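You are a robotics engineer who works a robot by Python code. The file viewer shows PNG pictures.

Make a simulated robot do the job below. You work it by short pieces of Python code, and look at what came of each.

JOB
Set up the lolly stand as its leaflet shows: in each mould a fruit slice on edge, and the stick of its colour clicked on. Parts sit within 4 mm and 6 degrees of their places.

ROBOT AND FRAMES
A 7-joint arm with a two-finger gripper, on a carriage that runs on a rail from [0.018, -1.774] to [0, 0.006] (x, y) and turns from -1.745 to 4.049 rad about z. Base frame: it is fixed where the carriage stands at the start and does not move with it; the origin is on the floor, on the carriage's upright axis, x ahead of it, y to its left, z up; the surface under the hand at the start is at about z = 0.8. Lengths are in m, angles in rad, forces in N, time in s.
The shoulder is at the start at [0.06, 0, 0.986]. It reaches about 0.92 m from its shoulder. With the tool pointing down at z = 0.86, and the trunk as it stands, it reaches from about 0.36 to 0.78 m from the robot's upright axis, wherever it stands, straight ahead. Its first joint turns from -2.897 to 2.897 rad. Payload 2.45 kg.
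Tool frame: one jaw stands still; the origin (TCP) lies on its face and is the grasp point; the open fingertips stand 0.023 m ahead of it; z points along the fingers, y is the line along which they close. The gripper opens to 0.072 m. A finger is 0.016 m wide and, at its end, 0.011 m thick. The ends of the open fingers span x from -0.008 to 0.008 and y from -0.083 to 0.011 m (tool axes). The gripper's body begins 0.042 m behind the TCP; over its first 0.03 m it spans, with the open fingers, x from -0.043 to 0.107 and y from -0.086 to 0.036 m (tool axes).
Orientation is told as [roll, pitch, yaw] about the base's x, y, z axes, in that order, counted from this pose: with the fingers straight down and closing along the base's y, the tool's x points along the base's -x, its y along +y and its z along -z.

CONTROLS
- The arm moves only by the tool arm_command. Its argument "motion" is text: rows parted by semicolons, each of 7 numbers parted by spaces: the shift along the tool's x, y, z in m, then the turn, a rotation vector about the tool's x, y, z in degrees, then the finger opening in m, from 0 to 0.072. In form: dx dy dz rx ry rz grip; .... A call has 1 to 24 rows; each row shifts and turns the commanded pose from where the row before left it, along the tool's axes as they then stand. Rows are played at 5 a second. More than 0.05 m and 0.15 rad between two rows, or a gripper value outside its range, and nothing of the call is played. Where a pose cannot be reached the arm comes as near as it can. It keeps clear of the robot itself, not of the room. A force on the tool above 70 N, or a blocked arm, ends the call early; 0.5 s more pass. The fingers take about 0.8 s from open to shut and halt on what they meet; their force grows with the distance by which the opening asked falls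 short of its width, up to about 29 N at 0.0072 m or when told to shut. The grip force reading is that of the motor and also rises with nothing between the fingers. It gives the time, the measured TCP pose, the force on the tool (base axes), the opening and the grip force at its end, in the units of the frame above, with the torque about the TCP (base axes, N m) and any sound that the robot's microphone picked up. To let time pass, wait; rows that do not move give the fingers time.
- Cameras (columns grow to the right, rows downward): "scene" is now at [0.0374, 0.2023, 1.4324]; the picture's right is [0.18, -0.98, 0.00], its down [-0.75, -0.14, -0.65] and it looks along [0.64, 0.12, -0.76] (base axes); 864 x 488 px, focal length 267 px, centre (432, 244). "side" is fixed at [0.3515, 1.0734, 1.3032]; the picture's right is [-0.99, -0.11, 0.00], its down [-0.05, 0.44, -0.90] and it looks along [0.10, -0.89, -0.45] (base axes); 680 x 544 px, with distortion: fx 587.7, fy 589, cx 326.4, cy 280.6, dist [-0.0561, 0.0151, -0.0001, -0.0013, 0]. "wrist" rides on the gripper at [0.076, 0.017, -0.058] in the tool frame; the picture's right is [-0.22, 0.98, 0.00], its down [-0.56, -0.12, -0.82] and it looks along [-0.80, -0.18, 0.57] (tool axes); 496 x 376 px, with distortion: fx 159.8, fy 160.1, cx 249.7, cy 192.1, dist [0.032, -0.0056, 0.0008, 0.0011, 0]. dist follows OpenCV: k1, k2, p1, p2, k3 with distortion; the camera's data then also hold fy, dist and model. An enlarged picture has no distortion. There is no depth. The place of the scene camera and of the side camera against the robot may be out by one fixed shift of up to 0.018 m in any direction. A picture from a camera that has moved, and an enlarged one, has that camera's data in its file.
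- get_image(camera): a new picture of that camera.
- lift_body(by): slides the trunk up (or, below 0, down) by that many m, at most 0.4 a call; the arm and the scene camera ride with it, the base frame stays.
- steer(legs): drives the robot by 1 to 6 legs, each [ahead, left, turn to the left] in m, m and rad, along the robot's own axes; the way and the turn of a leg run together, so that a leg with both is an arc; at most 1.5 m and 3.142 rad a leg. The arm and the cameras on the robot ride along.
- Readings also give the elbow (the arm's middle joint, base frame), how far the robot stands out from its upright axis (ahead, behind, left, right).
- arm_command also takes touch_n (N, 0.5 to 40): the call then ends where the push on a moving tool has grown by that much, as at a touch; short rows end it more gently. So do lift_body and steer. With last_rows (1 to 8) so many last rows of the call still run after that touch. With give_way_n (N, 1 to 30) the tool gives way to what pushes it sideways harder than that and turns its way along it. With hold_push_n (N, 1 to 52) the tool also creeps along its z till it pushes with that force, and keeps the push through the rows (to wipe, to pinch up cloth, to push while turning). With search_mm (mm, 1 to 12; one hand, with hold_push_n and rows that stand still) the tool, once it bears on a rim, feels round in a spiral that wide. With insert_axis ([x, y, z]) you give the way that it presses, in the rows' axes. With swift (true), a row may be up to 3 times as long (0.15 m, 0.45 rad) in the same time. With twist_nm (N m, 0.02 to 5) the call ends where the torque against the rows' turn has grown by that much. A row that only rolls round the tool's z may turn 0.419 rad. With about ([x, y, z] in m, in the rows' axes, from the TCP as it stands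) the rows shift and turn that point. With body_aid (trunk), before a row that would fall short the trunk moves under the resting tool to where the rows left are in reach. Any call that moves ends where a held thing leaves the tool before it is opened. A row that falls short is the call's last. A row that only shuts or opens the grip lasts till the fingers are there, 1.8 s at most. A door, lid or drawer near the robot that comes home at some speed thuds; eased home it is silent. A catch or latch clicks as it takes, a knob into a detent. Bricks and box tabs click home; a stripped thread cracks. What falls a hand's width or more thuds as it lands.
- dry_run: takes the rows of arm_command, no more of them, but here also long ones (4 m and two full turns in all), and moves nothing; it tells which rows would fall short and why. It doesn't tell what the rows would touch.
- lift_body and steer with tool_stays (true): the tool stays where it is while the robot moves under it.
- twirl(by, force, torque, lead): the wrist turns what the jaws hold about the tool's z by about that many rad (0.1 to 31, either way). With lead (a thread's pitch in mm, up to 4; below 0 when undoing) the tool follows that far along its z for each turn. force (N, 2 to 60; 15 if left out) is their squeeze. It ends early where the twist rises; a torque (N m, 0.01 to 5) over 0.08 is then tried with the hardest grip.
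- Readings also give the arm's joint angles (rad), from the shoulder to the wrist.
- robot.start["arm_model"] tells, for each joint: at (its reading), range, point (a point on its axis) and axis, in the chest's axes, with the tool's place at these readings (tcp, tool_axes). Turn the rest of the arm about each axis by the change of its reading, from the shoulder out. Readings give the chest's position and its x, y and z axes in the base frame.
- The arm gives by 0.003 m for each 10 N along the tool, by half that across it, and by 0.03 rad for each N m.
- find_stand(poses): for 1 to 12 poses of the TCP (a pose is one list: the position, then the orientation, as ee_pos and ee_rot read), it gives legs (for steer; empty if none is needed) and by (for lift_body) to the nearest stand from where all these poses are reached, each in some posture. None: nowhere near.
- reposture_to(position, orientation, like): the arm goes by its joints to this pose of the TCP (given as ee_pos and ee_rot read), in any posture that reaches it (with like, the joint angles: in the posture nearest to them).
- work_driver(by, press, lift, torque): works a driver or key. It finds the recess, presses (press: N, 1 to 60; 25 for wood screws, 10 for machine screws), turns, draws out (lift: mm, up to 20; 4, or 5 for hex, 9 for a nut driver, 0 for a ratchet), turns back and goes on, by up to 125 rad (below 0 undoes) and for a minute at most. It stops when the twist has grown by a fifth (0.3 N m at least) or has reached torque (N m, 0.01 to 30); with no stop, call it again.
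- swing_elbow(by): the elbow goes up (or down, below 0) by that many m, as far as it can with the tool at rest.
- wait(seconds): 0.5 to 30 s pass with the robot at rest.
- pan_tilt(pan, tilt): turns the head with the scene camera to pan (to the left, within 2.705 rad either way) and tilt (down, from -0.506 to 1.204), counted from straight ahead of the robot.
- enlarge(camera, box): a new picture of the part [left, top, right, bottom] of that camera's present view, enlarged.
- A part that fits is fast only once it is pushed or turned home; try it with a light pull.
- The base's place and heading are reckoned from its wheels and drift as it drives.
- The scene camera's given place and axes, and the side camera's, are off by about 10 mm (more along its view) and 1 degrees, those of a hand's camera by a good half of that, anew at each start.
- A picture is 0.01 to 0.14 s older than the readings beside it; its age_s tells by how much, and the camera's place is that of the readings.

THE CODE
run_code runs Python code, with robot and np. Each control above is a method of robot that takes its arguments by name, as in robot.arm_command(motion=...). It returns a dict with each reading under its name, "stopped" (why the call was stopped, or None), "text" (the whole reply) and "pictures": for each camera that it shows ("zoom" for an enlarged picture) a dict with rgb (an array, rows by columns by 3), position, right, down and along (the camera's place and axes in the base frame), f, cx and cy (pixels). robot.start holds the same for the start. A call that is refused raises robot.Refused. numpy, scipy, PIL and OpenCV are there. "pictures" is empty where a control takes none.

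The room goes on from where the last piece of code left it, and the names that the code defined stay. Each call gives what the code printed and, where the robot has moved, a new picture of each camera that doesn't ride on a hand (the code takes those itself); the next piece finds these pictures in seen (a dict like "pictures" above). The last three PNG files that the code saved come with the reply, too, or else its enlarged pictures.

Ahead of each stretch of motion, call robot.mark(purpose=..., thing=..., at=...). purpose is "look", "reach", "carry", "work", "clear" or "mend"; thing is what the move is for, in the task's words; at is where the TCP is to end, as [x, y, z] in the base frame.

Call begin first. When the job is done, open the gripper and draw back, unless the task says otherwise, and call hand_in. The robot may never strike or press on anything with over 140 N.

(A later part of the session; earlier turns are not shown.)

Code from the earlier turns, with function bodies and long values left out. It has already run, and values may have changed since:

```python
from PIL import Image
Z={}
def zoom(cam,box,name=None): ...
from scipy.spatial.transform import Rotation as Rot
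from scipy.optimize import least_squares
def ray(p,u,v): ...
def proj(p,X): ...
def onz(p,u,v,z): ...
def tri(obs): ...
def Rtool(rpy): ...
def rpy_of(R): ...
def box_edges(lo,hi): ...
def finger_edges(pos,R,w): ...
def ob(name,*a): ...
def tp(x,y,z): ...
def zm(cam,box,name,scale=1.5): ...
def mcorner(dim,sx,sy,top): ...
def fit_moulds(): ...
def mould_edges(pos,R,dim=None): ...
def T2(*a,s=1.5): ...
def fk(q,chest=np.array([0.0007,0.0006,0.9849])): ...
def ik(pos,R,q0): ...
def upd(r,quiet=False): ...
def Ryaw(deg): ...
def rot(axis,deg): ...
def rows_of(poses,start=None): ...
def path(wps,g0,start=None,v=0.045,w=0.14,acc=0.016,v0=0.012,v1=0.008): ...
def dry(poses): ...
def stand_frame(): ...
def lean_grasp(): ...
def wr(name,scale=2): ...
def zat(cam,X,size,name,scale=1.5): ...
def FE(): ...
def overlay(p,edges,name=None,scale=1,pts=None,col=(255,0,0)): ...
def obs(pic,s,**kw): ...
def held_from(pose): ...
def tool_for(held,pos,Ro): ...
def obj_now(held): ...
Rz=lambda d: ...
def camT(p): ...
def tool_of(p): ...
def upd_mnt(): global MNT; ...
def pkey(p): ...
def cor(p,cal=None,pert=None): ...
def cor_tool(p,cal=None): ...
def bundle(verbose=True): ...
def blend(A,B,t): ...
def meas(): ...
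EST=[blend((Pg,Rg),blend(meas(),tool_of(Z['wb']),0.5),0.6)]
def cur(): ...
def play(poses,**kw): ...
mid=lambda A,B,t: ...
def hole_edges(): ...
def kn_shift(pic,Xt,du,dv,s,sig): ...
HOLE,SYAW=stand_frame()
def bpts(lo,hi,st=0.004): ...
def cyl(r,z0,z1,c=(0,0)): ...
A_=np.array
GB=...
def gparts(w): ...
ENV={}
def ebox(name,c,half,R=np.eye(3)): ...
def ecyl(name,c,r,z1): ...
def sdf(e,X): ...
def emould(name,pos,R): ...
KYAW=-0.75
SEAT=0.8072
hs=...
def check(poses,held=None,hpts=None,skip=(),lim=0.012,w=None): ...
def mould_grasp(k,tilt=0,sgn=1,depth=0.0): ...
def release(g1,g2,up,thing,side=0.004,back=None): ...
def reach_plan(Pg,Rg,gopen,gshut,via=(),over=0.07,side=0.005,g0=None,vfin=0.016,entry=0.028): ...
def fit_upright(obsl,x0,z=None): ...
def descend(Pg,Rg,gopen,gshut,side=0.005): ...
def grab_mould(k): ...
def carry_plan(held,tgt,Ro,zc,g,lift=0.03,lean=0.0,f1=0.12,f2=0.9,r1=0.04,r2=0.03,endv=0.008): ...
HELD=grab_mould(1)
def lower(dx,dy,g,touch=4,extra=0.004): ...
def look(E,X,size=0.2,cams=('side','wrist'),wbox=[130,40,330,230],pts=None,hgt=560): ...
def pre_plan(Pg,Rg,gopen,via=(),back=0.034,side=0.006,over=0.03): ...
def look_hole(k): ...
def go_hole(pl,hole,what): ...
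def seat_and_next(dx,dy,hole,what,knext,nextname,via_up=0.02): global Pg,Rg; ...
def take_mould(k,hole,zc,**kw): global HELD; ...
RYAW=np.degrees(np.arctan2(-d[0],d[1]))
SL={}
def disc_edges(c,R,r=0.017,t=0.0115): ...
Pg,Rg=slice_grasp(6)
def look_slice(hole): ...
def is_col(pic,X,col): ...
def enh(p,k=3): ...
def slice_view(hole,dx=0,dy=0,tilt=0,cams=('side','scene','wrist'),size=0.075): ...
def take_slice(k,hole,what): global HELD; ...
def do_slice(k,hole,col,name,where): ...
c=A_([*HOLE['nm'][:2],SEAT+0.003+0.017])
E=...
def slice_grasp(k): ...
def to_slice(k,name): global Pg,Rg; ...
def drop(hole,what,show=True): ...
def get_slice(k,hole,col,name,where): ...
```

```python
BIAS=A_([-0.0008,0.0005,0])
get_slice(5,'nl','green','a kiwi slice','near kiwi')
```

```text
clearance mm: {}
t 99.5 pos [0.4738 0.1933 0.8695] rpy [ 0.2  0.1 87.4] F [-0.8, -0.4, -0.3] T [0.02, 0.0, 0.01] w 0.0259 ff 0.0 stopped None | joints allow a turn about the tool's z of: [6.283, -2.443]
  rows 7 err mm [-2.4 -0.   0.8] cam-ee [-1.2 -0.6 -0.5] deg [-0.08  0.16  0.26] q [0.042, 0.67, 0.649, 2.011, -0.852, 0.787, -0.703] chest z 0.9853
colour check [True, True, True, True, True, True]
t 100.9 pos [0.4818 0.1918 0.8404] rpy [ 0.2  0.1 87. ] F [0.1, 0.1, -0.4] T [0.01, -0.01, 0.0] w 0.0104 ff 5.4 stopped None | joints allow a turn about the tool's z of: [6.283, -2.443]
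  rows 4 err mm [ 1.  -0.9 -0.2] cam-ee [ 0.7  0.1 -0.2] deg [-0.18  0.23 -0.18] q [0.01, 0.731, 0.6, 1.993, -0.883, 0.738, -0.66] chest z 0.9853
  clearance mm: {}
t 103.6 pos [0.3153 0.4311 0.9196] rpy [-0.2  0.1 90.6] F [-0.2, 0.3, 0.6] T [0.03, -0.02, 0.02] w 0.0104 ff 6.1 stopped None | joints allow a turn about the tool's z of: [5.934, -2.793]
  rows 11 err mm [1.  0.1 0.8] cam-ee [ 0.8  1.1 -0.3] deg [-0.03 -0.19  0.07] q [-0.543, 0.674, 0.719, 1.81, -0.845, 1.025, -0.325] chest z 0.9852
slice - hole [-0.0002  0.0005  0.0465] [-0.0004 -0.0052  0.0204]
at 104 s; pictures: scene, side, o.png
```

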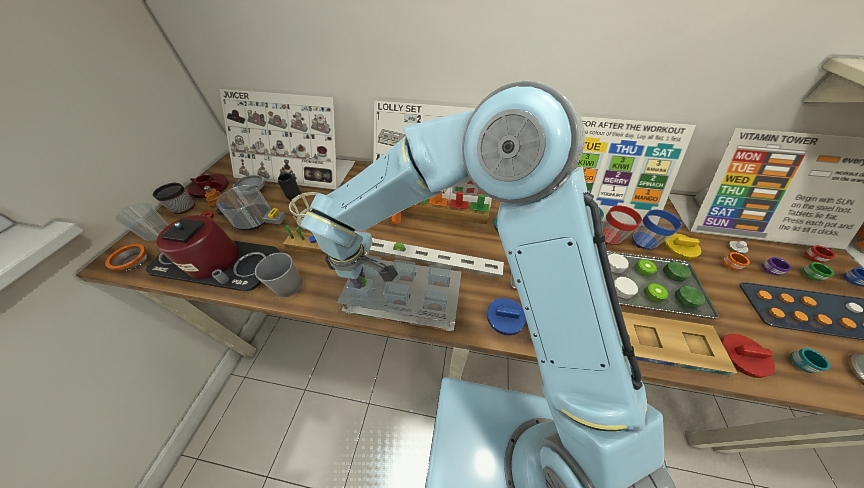

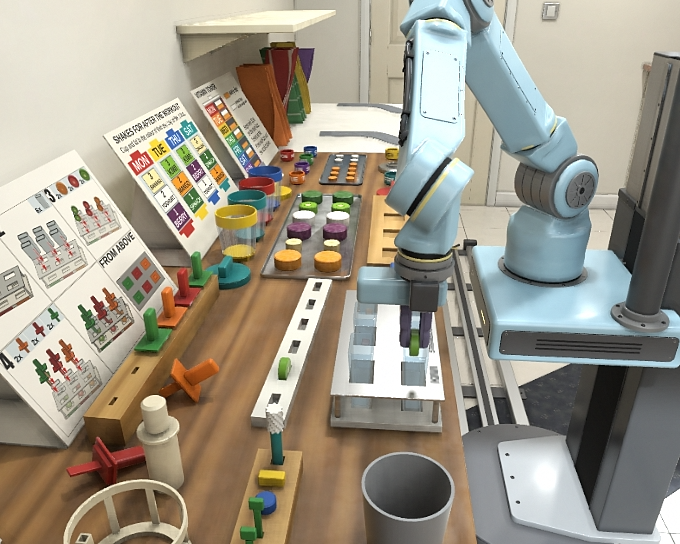

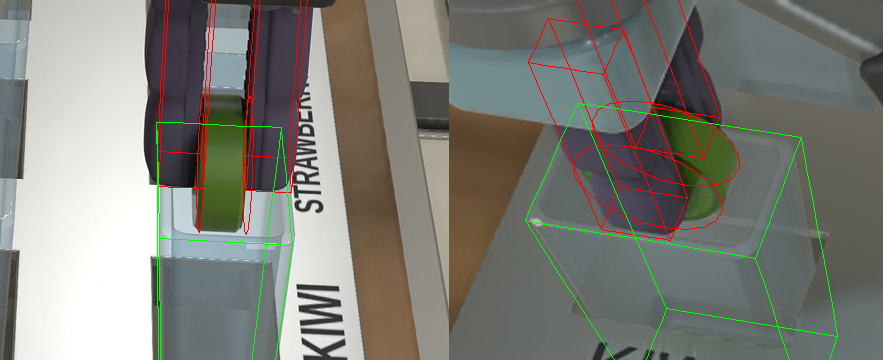

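```python
drop('nl','the kiwi slice')
get_slice(2,'fl','green','the second kiwi slice','far kiwi')
```

```text
t 105.0 pos [0.3166 0.4313 0.9338] rpy [-0.2  0.1 90.6] F [0.2, 0.1, -0.4] T [0.02, 0.01, 0.03] w 0.0204 ff 0.0 stopped None | joints allow a turn about the tool's z of: [5.934, -2.793]
  rows 4 err mm [ 1.1 -0.3 -1.3] cam-ee [-0.5 -0.  -0. ] deg [-0.09 -0.08  0.02] q [-0.532, 0.651, 0.731, 1.796, -0.831, 1.059, -0.358] chest z 0.9851
  clearance mm: {}
t 106.8 pos [0.4838 0.3947 0.8671] rpy [ 0.2 -0.2 87. ] F [-0.5, -0.1, -0.2] T [-0.03, -0.01, 0.01] w 0.0257 ff 0.0 stopped None | joints allow a turn about the tool's z of: [5.76, -2.443]
  rows 7 err mm [-1.2  0.4 -1.6] cam-ee [ 0.8 -1.1 -0.3] deg [ 0.21  0.17 -0.17] q [-0.37, 0.89, 0.632, 1.527, -0.899, 1.084, -0.614] chest z 0.9859
colour check [True, True, True, True, True, True]
t 108.2 pos [0.4907 0.394  0.8397] rpy [ 0.2 -0.1 87.1] F [0.4, 0.1, 0.4] T [-0.01, -0.01, -0.01] w 0.0103 ff 7.2 stopped None | joints allow a turn about the tool's z of: [5.76, -2.443]
  rows 4 err mm [-0.4  0.7 -0.5] cam-ee [-0.2  0.2  0.6] deg [ 0.12  0.19 -0.09] q [-0.379, 0.935, 0.611, 1.518, -0.909, 1.04, -0.597] chest z 0.9858
  clearance mm: {}
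t 110.3 pos [0.3803 0.4341 0.9186] rpy [-0.4 -0.2 90.6] F [0.1, 0.2, 1.7] T [0.03, -0.03, -0.01] w 0.0103 ff 6.7 stopped None | joints allow a turn about the tool's z of: [5.76, -2.618]
  rows 8 err mm [-0.2  0.9  0.6] cam-ee [ 0.4 -0.3  1.4] deg [ 0.15 -0.36  0.01] q [-0.489, 0.738, 0.691, 1.67, -0.864, 1.098, -0.482] chest z 0.9855
slice - hole [-0.0008  0.0009  0.0466] [ 0.0004 -0.0052  0.0202]
at 110 s; pictures: scene, side, sv_nl.png, o.png
```

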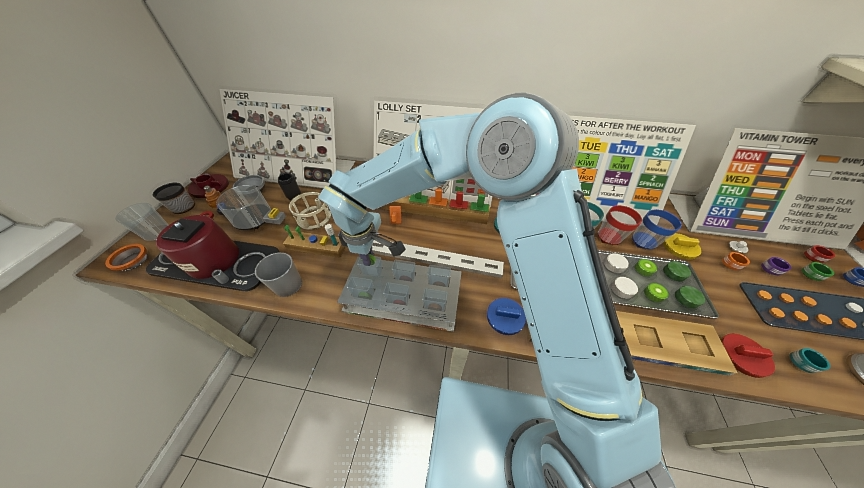

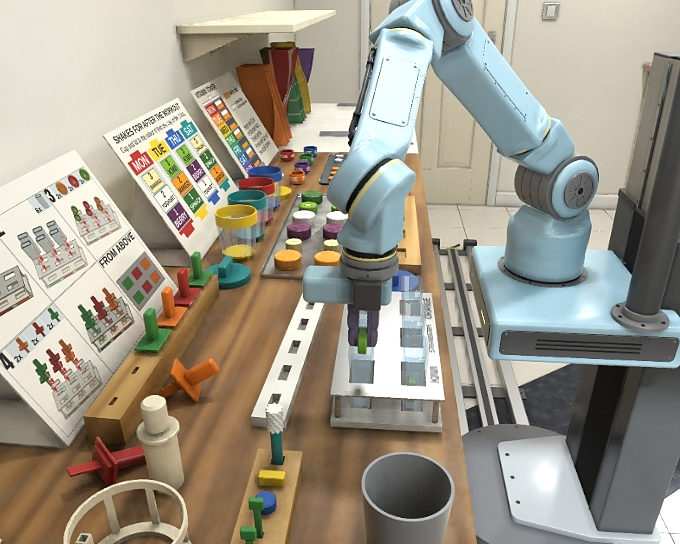

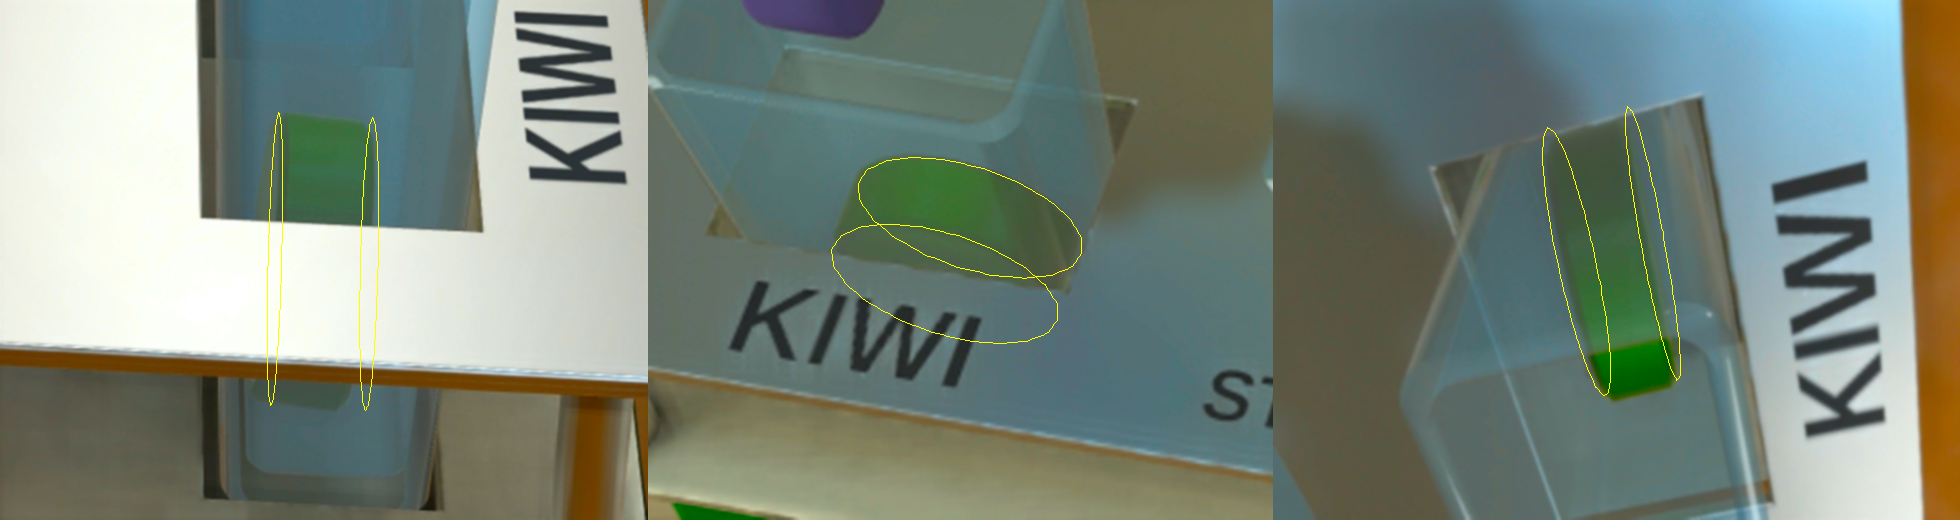

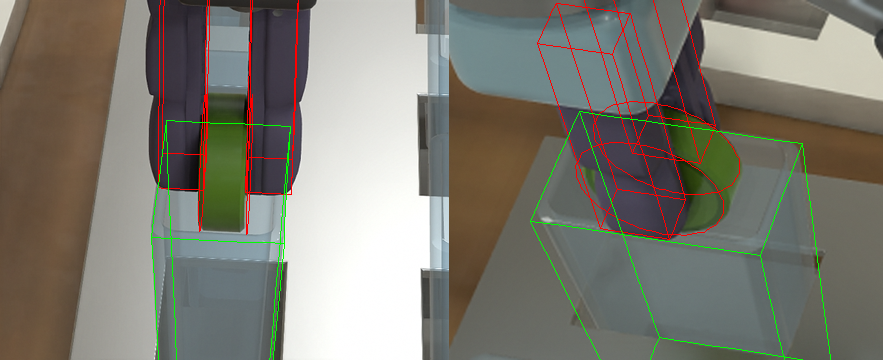

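```python
drop('fl','the second kiwi slice')
def stand_view(name='sv.png',cam='side',size=0.16,X=None,sc=1.8):
    X=A_([0.354,0.36,0.845]) if X is None else X
    zat(cam,X,size,'v_st',0);E=[]
    for h in HOLE: E+=[(a,b,(255,255,0)) for a,b in disc_edges(A_([*HOLE[h][:2],SEAT+0.02]),Rz(SYAW),t=0.011)]
    overlay(cor(enh(Z['v_st'],2)),E,name,sc)
stand_view('sv2.png','scene',0.2,A_([.34,.33,.85]),1.6)
```

```text
t 111.7 pos [0.3799 0.4311 0.9356] rpy [-0.1 -0.1 90.6] F [0.0, 0.1, -0.3] T [0.02, 0.01, -0.02] w 0.0212 ff 0.1 stopped None | joints allow a turn about the tool's z of: [5.934, -2.618]
  rows 4 err mm [-1.5 -2.  -0.2] cam-ee [-1.6  0.8 -1.7] deg [-0.06  0.05  0.03] q [-0.48, 0.716, 0.702, 1.656, -0.85, 1.14, -0.517] chest z 0.9854
at 112 s; pictures: scene, side, sv_fl.png, sv2.png
```

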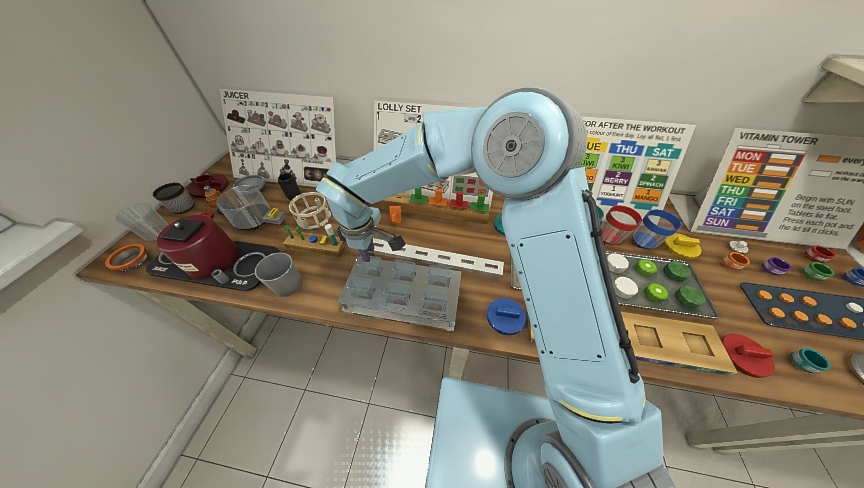

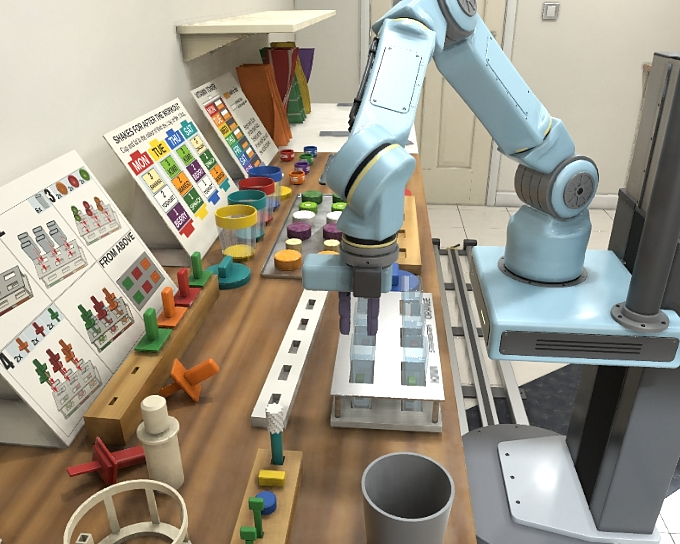

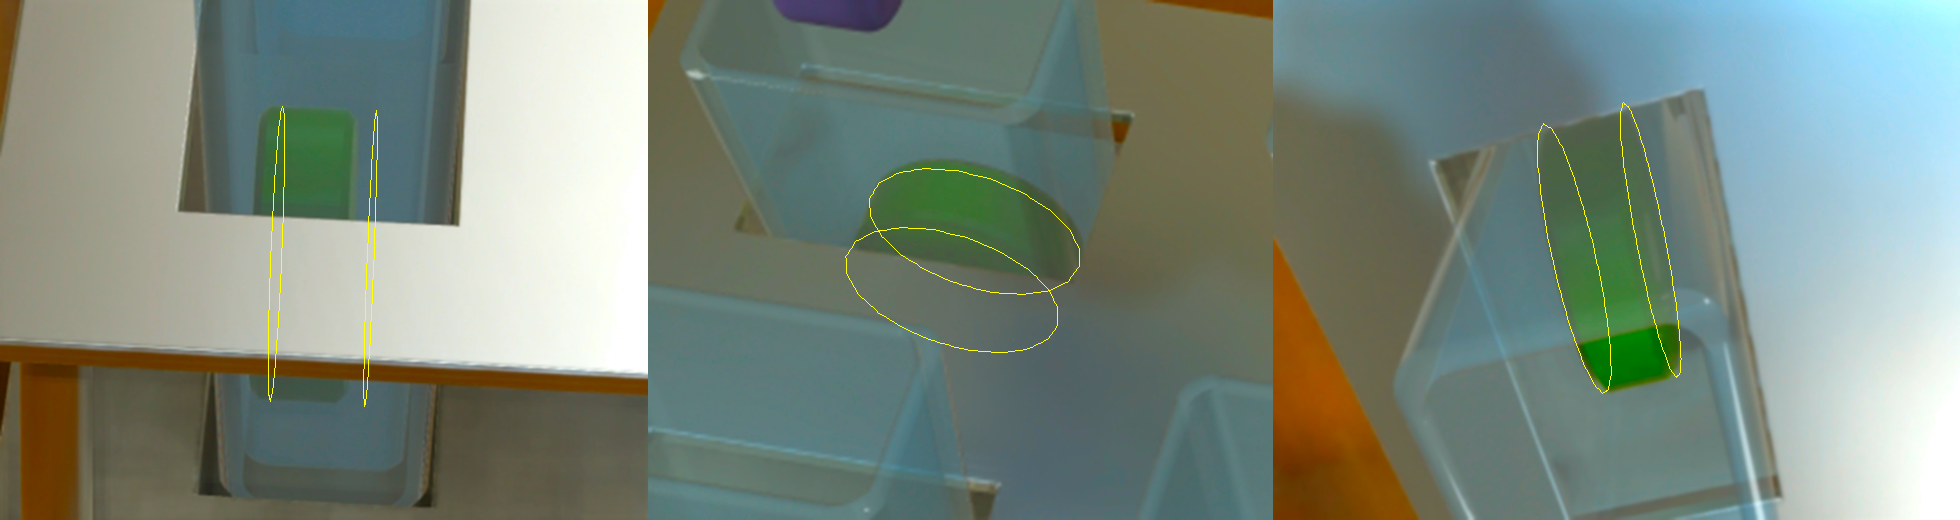

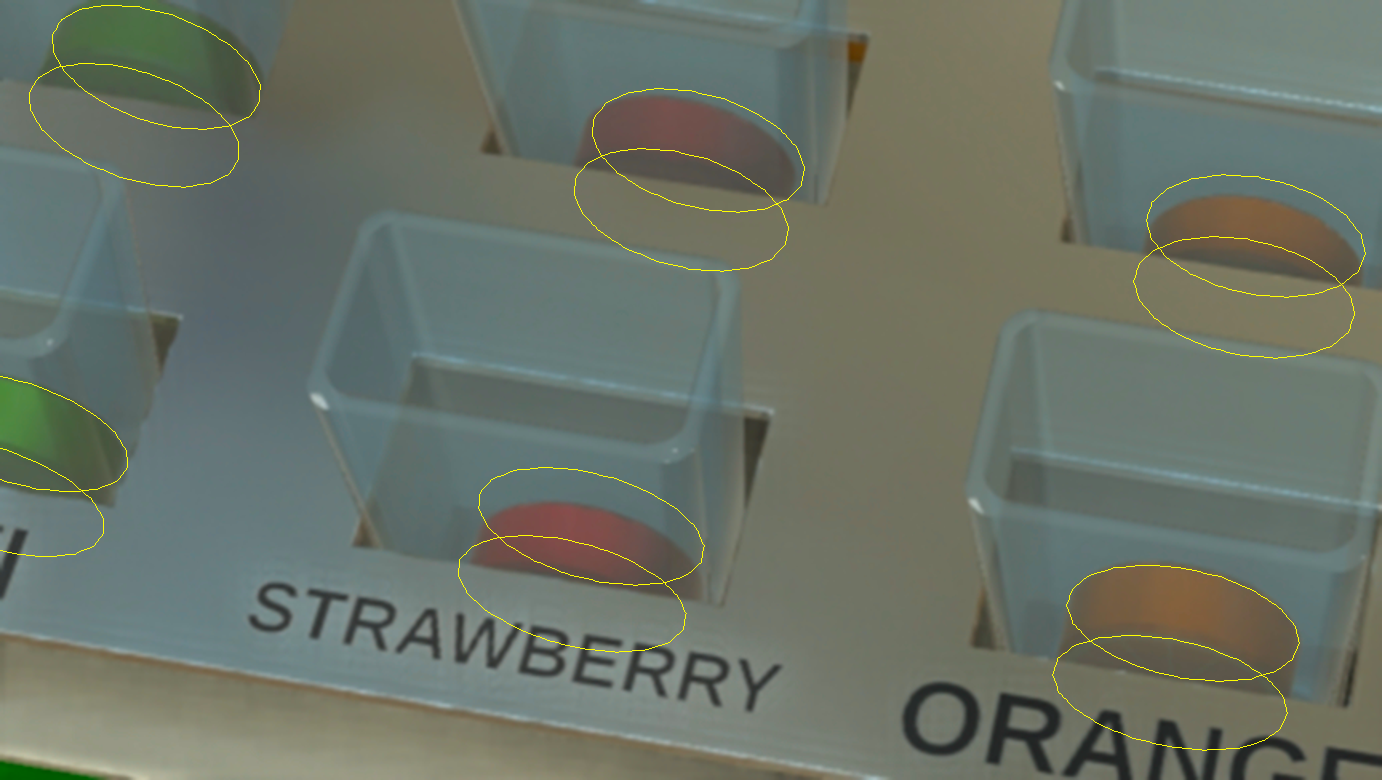

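```python
zat('side',A_([*HOLE['fl'][:2],0.815])+[0,0.01,0],0.06,'q1',0)
p=Z['q1'];im=Image.fromarray(enh(p,2)['rgb']);
from PIL import ImageOps
ImageOps.autocontrast(im).resize((1020,817),Image.BICUBIC).save('o1.png')
zat('side',A_([*HOLE['nm'][:2],0.86]),0.085,'q2',0)
ImageOps.autocontrast(Image.fromarray(enh(Z['q2'],2.5)['rgb'])).resize((1020,817),Image.BICUBIC).save('o2.png')
```

```text
at 112 s; pictures: o1.png, o2.png
```

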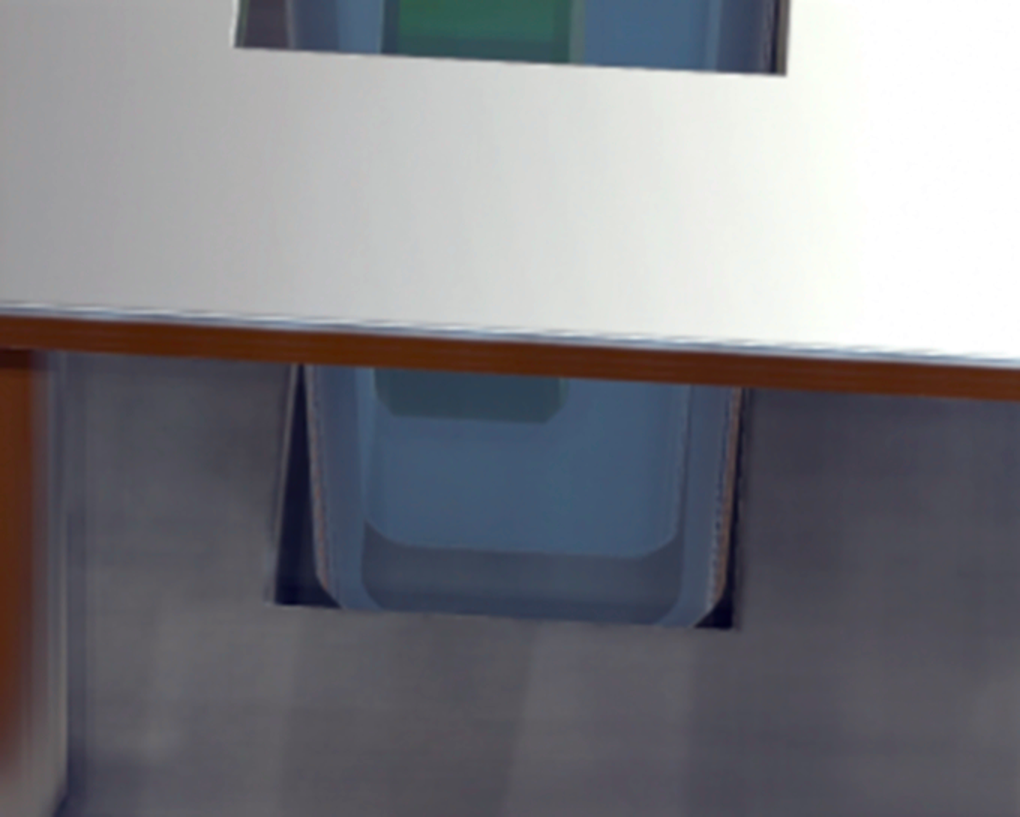

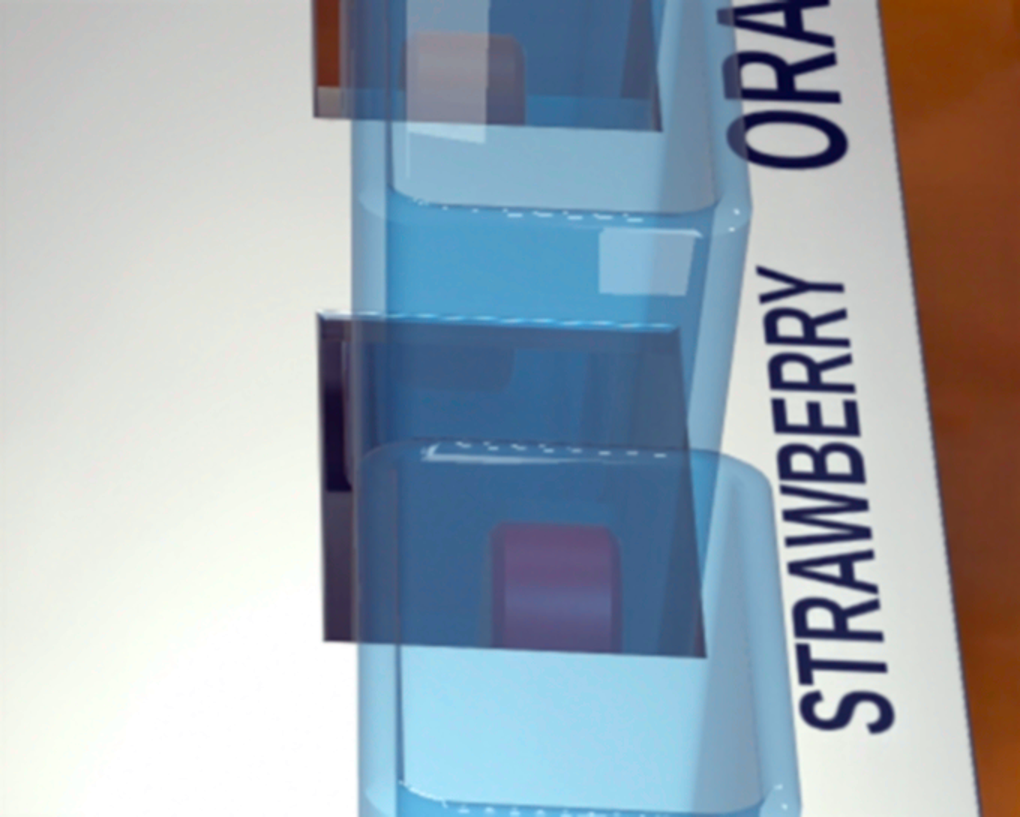

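```python
zat('side',A_([0.625,0.44,0.83]),0.14,'u1',1.5);zat('side',A_([0.665,0.585,0.82]),0.14,'u2',1.5)
zat('scene',A_([0.625,0.44,0.83]),0.17,'u3',1.2)
```

```text
at 112 s; pictures: u1.png, u2.png, u3.png
```

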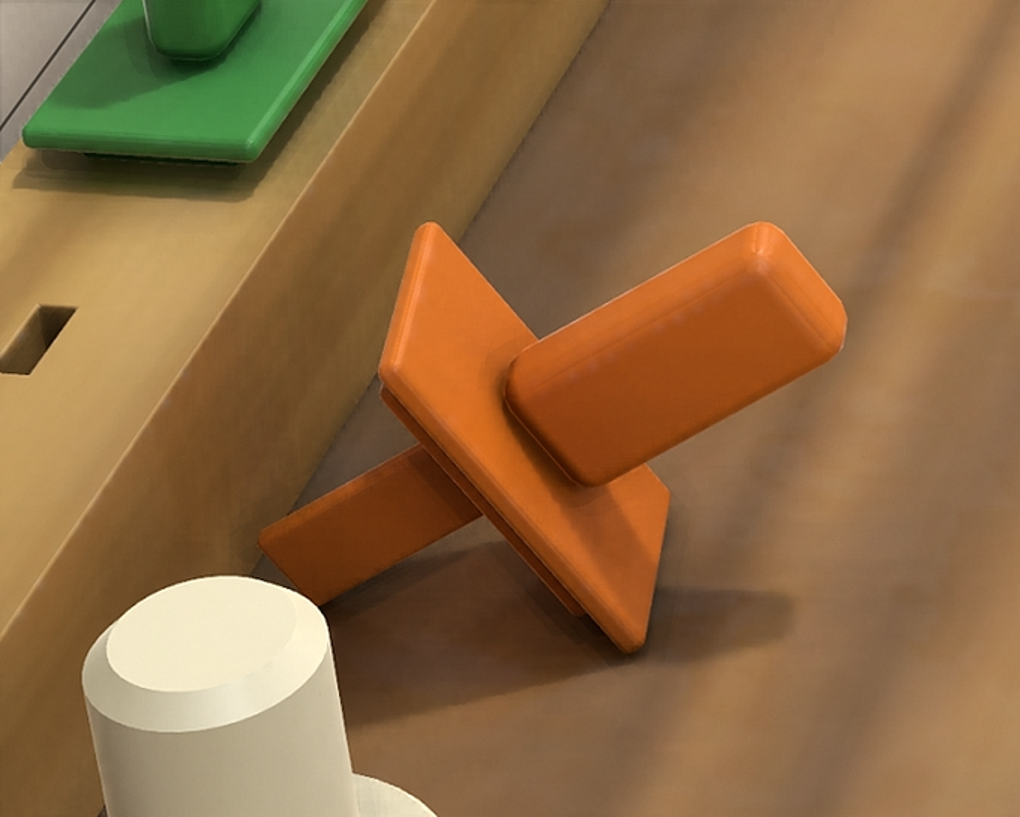

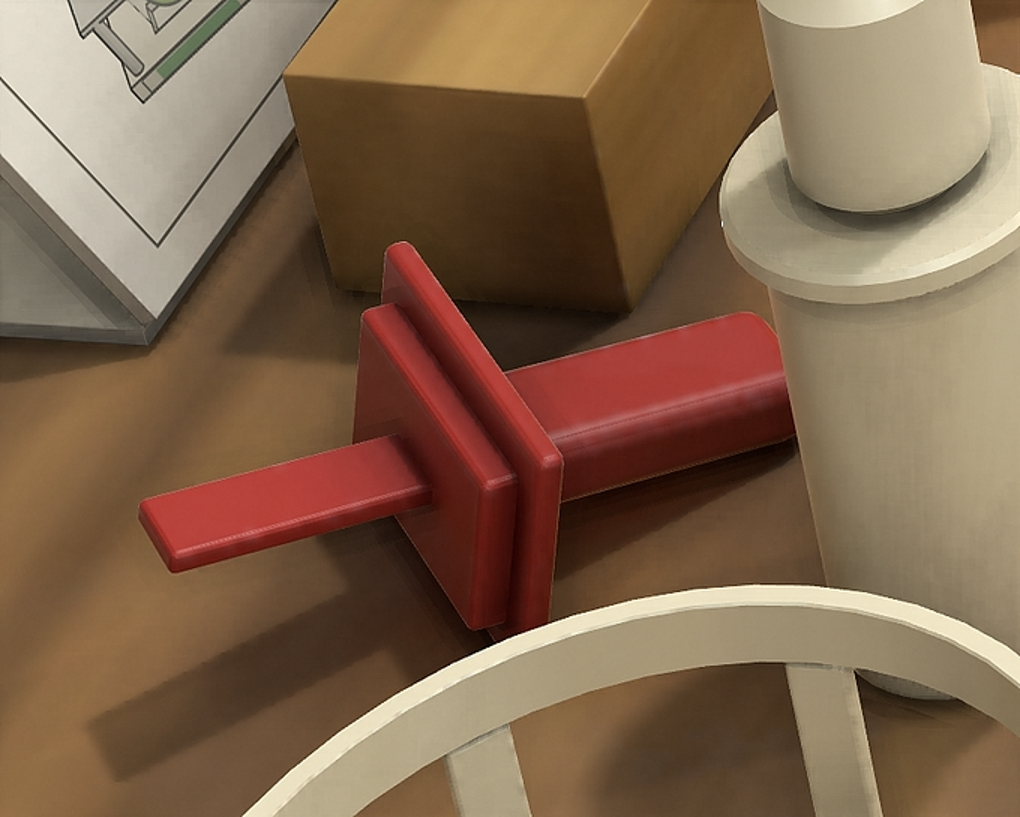

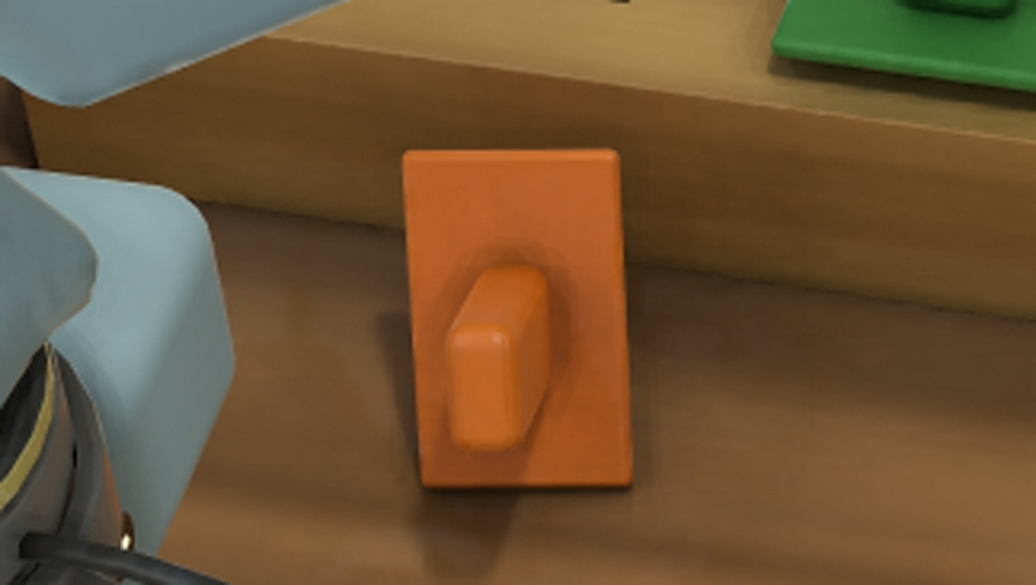

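```python
DN=['gx','gy','gt','px','py','pt','bx','by','bl','hx','hy','hl'];D0=A_([.036,.058,.004,.026,.048,.005,.004,.014,.036,.013,.022,.046])
def spt(D,part,sx,sy):
    gx,gy,gt,px,py,pt,bx,by,bl,hx,hy,hl=D
    a,b,z={'G':(gx,gy,gt),'g':(gx,gy,0),'p':(px,py,-pt),'b':(bx,by,-pt-bl),'H':(hx,hy,gt+hl),'h':(hx,hy,gt)}[part]
    return A_([sx*a/2,sy*b/2,z])
SO={'O':[('u1',1.5,[('G',1,1,433,219),('G',-1,1,392,372),('G',-1,-1,646,643),('G',1,-1,674,492),('g',-1,1,375,380),('g',-1,-1,626,657),('H',1,1,772,213),('H',-1,-1,852,348),('b',-1,1,256,545),('h',-1,1,500,395),('h',-1,-1,583,493)]),
 ('u3',1.2,[('G',-1,1,402,158),('G',1,1,620,158),('G',1,-1,635,488),('G',-1,-1,420,488),('H',-1,1,444,335),('H',1,1,518,335),('H',1,-1,523,450),('H',-1,-1,449,450)])],
 'R':[('u2',1.5,[('g',1,-1,386,245),('g',1,1,544,466),('G',1,-1,407,238),('G',1,1,566,458),('p',1,-1,361,313),('p',1,1,484,485),('p',-1,1,472,634),('b',1,-1,138,502),('b',1,1,175,554),('b',-1,1,174,575),('H',1,-1,760,308)]),
 ('m1',1.5,[('G',1,-1,281,55),('b',1,1,69,27),('b',1,-1,121,8),('H',1,-1,301,247)])]}
for k,(a,b) in enumerate([([(51,307),(305,340),(269,446),(11,411),(151,202)],[(392,716),(494,571),(333,447)]),([(346,347),(606,380),(577,488),(313,453),(464,242)],[(513,549),(599,423),(454,301)]),([(648,387),(912,421),(892,532),(622,496),(783,284)],[(613,404),(691,292),(561,172)]),([(953,428),(1224,463),(1211,575),(936,539),(1110,328)],[(705,277),(772,176),(653,60)])]):
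    SO[k]=[('t1',1.5,[('G',1,1,*a[0]),('G',1,-1,*a[1]),('G',-1,-1,*a[2]),('G',-1,1,*a[3]),('H',0,0,*a[4])]),('t2',1.5,[('G',-1,1,*b[0]),('G',-1,-1,*b[1]),('H',0,0,*b[2])])]
def orth(y,z):
    z=A_(z,float)/np.linalg.norm(z);x=np.cross(y,z);x/=np.linalg.norm(x);return np.stack([x,np.cross(z,x),z],1)
SP={'O':(A_([.63,.445,.825]),orth([.62,0,.79],[-.79,0,.62])),'R':(A_([.668,.593,.818]),orth([-.7,.72,0],[-.7,-.68,-.25]))}
for k in range(4): SP[k]=(hs[k]-[0,0,.05],Rz(KYAW))
def fit_sticks():
    ks=list(SO);C={a:cor(Z[a]) for k in ks for a,_,_ in SO[k]}
    def unp(x): return x[:12],{k:(SP[k][0]+x[12+6*i:15+6*i],Rot.from_rotvec(x[15+6*i:18+6*i]).as_matrix()@SP[k][1]) for i,k in enumerate(ks)}
    def res(x):
        D,P=unp(x);r=[(D-D0)/0.004]
        for k in ks:
            for a,s,l in SO[k]:
                r.append((proj(C[a],A_([P[k][0]+P[k][1]@spt(D,*c[:3]) for c in l]))-A_([c[3:] for c in l])/s).ravel())
        return np.concatenate(r)
    s=least_squares(res,np.concatenate([D0,np.zeros(6*len(ks))]),loss='soft_l1',f_scale=2,x_scale=0.001);print('rms',np.sqrt((s.fun**2).mean()))
    return unp(s.x)
SD,SP=fit_sticks();print(dict(zip(DN,(SD*1000).round(1))))
for k in SP: print(k,SP[k][0],'x',SP[k][1][:,0],'y',SP[k][1][:,1],'z',SP[k][1][:,2])
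def stick_boxes():
    gx,gy,gt,px,py,pt,bx,by,bl,hx,hy,hl=SD
    return {'guard':([-gx/2,-gy/2,0],[gx/2,gy/2,gt]),'plug':([-px/2,-py/2,-pt],[px/2,py/2,0]),'blade':([-bx/2,-by/2,-pt-bl],[bx/2,by/2,-pt]),'handle':([-hx/2,-hy/2,gt],[hx/2,hy/2,gt+hl])}
def stick_edges(pos,R,col=(0,255,255)):
    return [(pos+R@a,pos+R@b,col) for lo,hi in stick_boxes().values() for a,b in box_edges(lo,hi)]
E=sum([stick_edges(*SP[k]) for k in SP],[])
overlay(cor(Z['u1']),E,'o1.png',1.3);overlay(cor(Z['u2']),E,'o2.png',1.3);overlay(cor(Z['m1']),E,'o3.png',1.3)
```

```text
rms 1.5304854925993046
{'gx': np.float64(35.9), 'gy': np.float64(57.1), 'gt': np.float64(3.3), 'px': np.float64(23.8), 'py': np.float64(44.7), 'pt': np.float64(5.0), 'bx': np.float64(3.0), 'by': np.float64(13.6), 'bl': np.float64(34.9), 'hx': np.float64(11.3), 'hy': np.float64(18.7), 'hl': np.float64(45.9)}
O [0.6246 0.4395 0.8242] x [ 0.1932 -0.9812  0.0007] y [0.491  0.0973 0.8657] z [-0.8495 -0.1669  0.5006]
R [0.6707 0.5938 0.817 ] x [-0.1824 -0.1885  0.965 ] y [-0.7277  0.6859 -0.0036] z [-0.6612 -0.7029 -0.2623]
0 [0.6898 0.3776 0.8459] x [ 0.9999 -0.015  -0.0041] y [0.015  0.9999 0.0003] z [ 0.0041 -0.0004  1.    ]
1 [0.6884 0.3107 0.846 ] x [ 0.9999 -0.0107 -0.0059] y [ 0.0107  0.9999 -0.0021] z [0.0059 0.002  1.    ]
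2 [0.6874 0.2437 0.846 ] x [ 0.9998 -0.0178  0.0012] y [ 0.0178  0.9998 -0.0079] z [-0.0011  0.008   1.    ]
3 [0.6861 0.1771 0.846 ] x [ 0.9999 -0.0147 -0.0008] y [ 0.0147  0.9999 -0.0082] z [0.001  0.0081 1.    ]
at 112 s; pictures: o1.png, o2.png, o3.png
```

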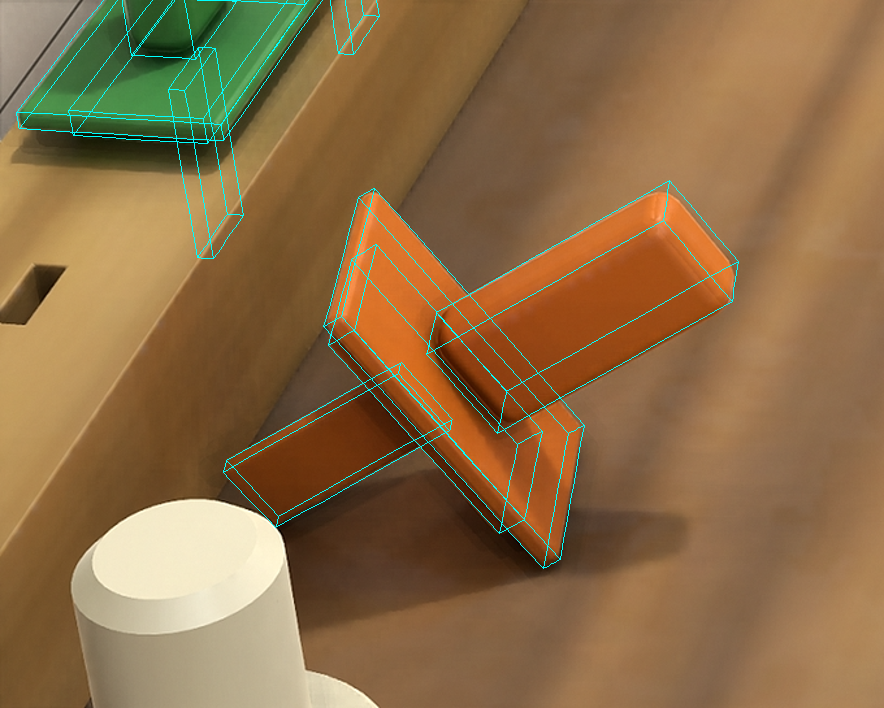

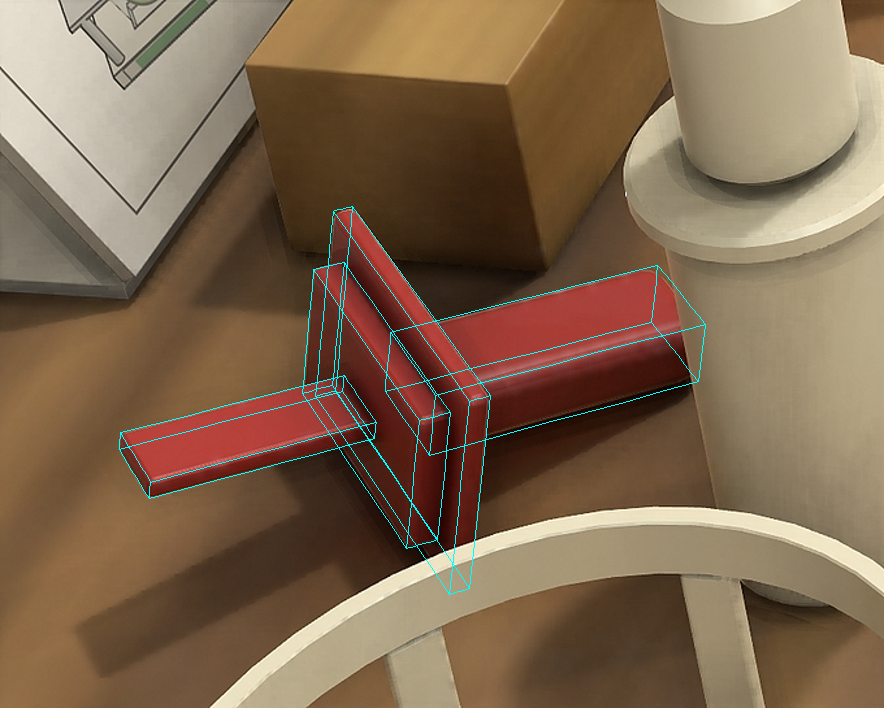

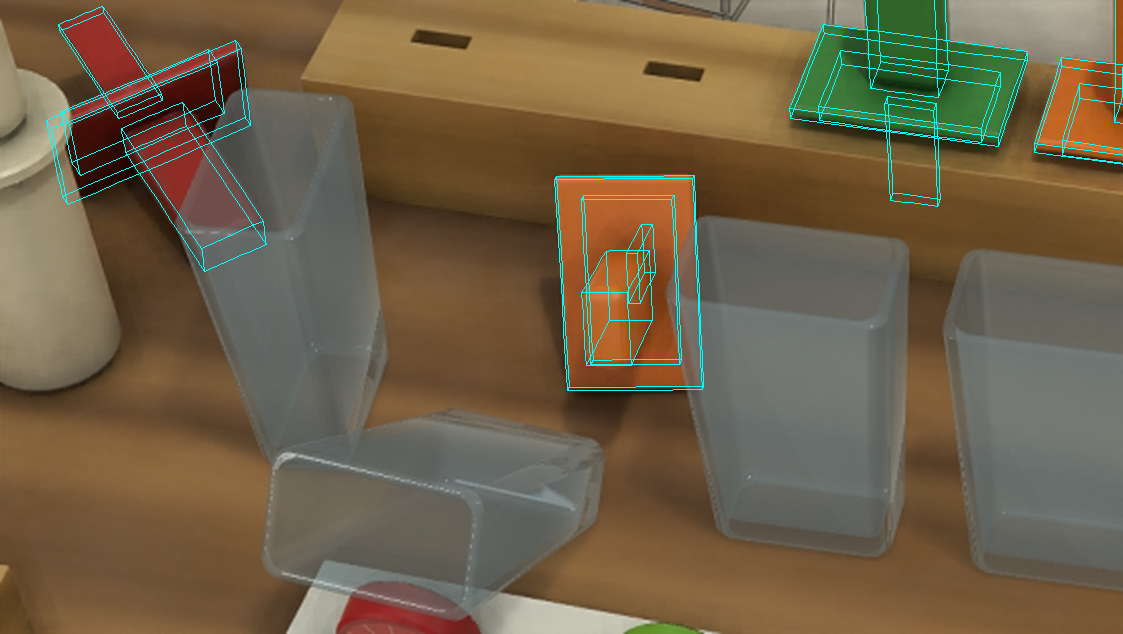

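```python
SD=A_([.0365,.058,.0038,.0248,.046,.0053,.0038,.014,.035,.012,.020,.0457])
for k in range(4): SP[k]=(SP[k][0]-[0,0,0.0003],Rz(-0.8));ENV.pop('h%d'%k,None);ENV.pop('g%d'%k,None)
def estick(name,pos,R):
    for n,(lo,hi) in stick_boxes().items():
        if n in('guard','handle','blade'): ebox('%s.%s'%(name,n),pos+R@(A_(lo)+hi)/2,(A_(hi)-lo)/2,R)
def unstick(name):
    for n in('guard','handle','blade'): ENV.pop('%s.%s'%(name,n),None)
for k in SP: estick('st%s'%k,*SP[k])
SPTS=np.concatenate([bpts(A_(lo),A_(hi),.005) for lo,hi in stick_boxes().values()])
pc=A_([0.596,0.5955]);ecyl('pusher',pc,.0135,.913);ecyl('barrel',pc,.0185,.88);ENV.pop('collar')
ENV['collar']=('r',pc,.0225,.875,.883)
_sdf=sdf
def sdf(e,X):
    if e[0]!='r': return _sdf(e,X)
    q=np.stack([np.linalg.norm(X[:,:2]-e[1],axis=1)-e[2],np.abs(X[:,2]-(e[3]+e[4])/2)-(e[4]-e[3])/2],1);return np.linalg.norm(np.maximum(q,0),axis=1)+np.minimum(q.max(1),0)
GF=bpts(A_([-.008,0,-.042]),A_([.008,.0135,.023]),.003)
GB['body']=bpts(A_([-.022,-.082,-.078]),A_([.022,.032,-.042]),.004);GB['motor']=bpts(A_([-.043,-.02,-.09]),A_([-.02,.02,-.046]),.005)
def red_grasp(theta,yaw,along=0.036,top=False,tipz=0.003):
    o,Rs=SP['R'];c=o+Rs[:,2]*along   # point on the handle's axis
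    f=-Rs[:,2].copy();f[2]=0;f/=np.linalg.norm(f);f=Rz(yaw)@f
    y=np.cross([0,0,1],f)*(-1 if top else 1);z=f*np.sin(np.radians(theta))-A_([0,0,1])*np.cos(np.radians(theta))
    R=np.stack([np.cross(y,z),y,z],1)
    s=(c[2]-0.8002-tipz-0.008*np.sin(np.radians(theta)))/np.cos(np.radians(theta))
    return c+z*(s-0.023)+y*(0.010+0.011*abs(np.sin(np.radians(yaw)))),R
sk=('stO.guard','stO.handle','stO.blade','st0.guard','st0.handle')
EST_save=EST[0]
for th,yw,top,al in[(40,0,False,.036),(40,12,False,.036),(40,18,False,.036),(38,15,False,.032),(43,15,False,.036),(43,10,False,.038),(58,0,True,.036)]:
    P,R=red_grasp(th,yw,al,top);y=R[:,1]
    pre=P-R[:,2]*0.05+y*0.003;EST[0]=(pre,R)
    print(th,yw,top,P,np.degrees(rpy_of(R)).round(0),'wrist dist',np.linalg.norm(P-R[:,2]*.1816-[.0607,0,.985]).round(3))
    check([(P+y*0.003,R,.034)],skip=sk,lim=0.015)
EST[0]=EST_save
```

```text
40 0 False [0.629  0.5641 0.826 ] [ -0. -40.  47.] wrist dist 0.684
  clearance mm: {'cam-slicerack': (2.4, 0), 'fixed-barrel': (10.6, 0), 'moving-stickrack': (-1.0, 0), 'body-pusher': (1.3, 0), 'body-barrel': (-3.7, 0), 'body-collar': (-3.4, 0), 'motor-pusher': (9.1, 0), 'motor-collar': (0.4, 0), 'fixed-stR.handle': (3.0, 0), 'moving-stR.handle': (11.0, 0), 'body-stickrack': (11.2, 0), 'motor-barrel': (5.2, 0), 'cam-table': (3.1, 0), 'fixed-table': (3.2, 0), 'moving-table': (3.2, 0)}
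40 12 False [0.6284 0.5617 0.826 ] [  0. -40.  59.] wrist dist 0.686
  clearance mm: {'fixed-barrel': (10.2, 0), 'moving-stickrack': (-0.4, 0), 'body-collar': (3.4, 0), 'cam-slicerack': (6.3, 0), 'fixed-stR.handle': (2.5, 0), 'moving-stR.handle': (7.2, 0), 'body-stickrack': (3.5, 0), 'body-pusher': (11.0, 0), 'body-barrel': (6.0, 0), 'motor-pusher': (10.4, 0), 'motor-barrel': (9.0, 0), 'motor-collar': (4.1, 0), 'cam-table': (3.1, 0), 'fixed-table': (3.2, 0), 'moving-table': (3.2, 0)}
40 18 False [0.6282 0.5603 0.826 ] [ -0. -40.  65.] wrist dist 0.689
  clearance mm: {'fixed-barrel': (9.1, 0), 'moving-stickrack': (-0.5, 0), 'fixed-stR.handle': (2.5, 0), 'moving-stR.handle': (5.0, 0), 'body-stickrack': (3.5, 0), 'body-barrel': (11.2, 0), 'body-collar': (7.7, 0), 'motor-pusher': (12.3, 0), 'motor-barrel': (11.1, 0), 'motor-collar': (6.2, 0), 'cam-table': (3.1, 0), 'fixed-table': (3.2, 0), 'fixed-pusher': (14.1, 0), 'moving-table': (3.2, 0)}
38 15 False [0.6317 0.5653 0.8262] [ -0. -38.  62.] wrist dist 0.698
  clearance mm: {'fixed-barrel': (10.7, 0), 'moving-stickrack': (-1.2, 0), 'body-barrel': (2.7, 0), 'body-collar': (0.8, 0), 'motor-pusher': (9.6, 0), 'fixed-stR.handle': (2.3, 0), 'moving-stR.handle': (5.8, 0), 'body-stickrack': (5.3, 0), 'body-pusher': (7.7, 0), 'motor-barrel': (7.7, 0), 'motor-collar': (3.0, 0), 'cam-table': (7.7, 0), 'fixed-table': (3.2, 0), 'moving-table': (3.2, 0), 'moving-stR.guard': (12.9, 0)}
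43 15 False [0.6277 0.5599 0.8255] [  0. -43.  62.] wrist dist 0.68
  clearance mm: {'cam-slicerack': (8.6, 0), 'fixed-barrel': (9.8, 0), 'moving-stickrack': (-0.3, 0), 'body-stickrack': (0.7, 0), 'cam-table': (-3.8, 0), 'fixed-stR.handle': (2.6, 0), 'moving-stR.handle': (6.3, 0), 'body-barrel': (12.0, 0), 'body-collar': (8.9, 0), 'motor-pusher': (13.7, 0), 'motor-barrel': (12.1, 0), 'motor-collar': (7.2, 0), 'fixed-table': (3.2, 0), 'fixed-pusher': (14.8, 0), 'moving-table': (3.2, 0)}
43 10 False [0.6262 0.5593 0.8255] [ -0. -43.  57.] wrist dist 0.675
  clearance mm: {'cam-slicerack': (-1.1, 0), 'fixed-barrel': (10.1, 0), 'moving-stickrack': (-0.1, 0), 'body-stickrack': (0.8, 0), 'cam-table': (-3.8, 0), 'fixed-stR.handle': (3.0, 0), 'moving-stR.handle': (8.1, 0), 'body-pusher': (14.7, 0), 'body-barrel': (9.7, 0), 'body-collar': (6.8, 0), 'motor-pusher': (12.5, 0), 'motor-barrel': (10.8, 0), 'motor-collar': (5.9, 0), 'fixed-table': (3.2, 0), 'moving-table': (3.2, 0)}
58 0 True [0.6382 0.5447 0.8222] [   0.   58. -133.] wrist dist 0.644
  clearance mm: {'moving-pusher': (7.6, 0), 'moving-barrel': (2.6, 0), 'fixed-table': (3.2, 0), 'fixed-stickrack': (6.4, 0), 'fixed-stR.handle': (3.0, 0), 'moving-table': (3.2, 0), 'moving-stR.handle': (11.0, 0), 'body-barrel': (13.6, 0), 'motor-table': (10.1, 0)}
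at 112 s; pictures: none, as the robot has not moved
```

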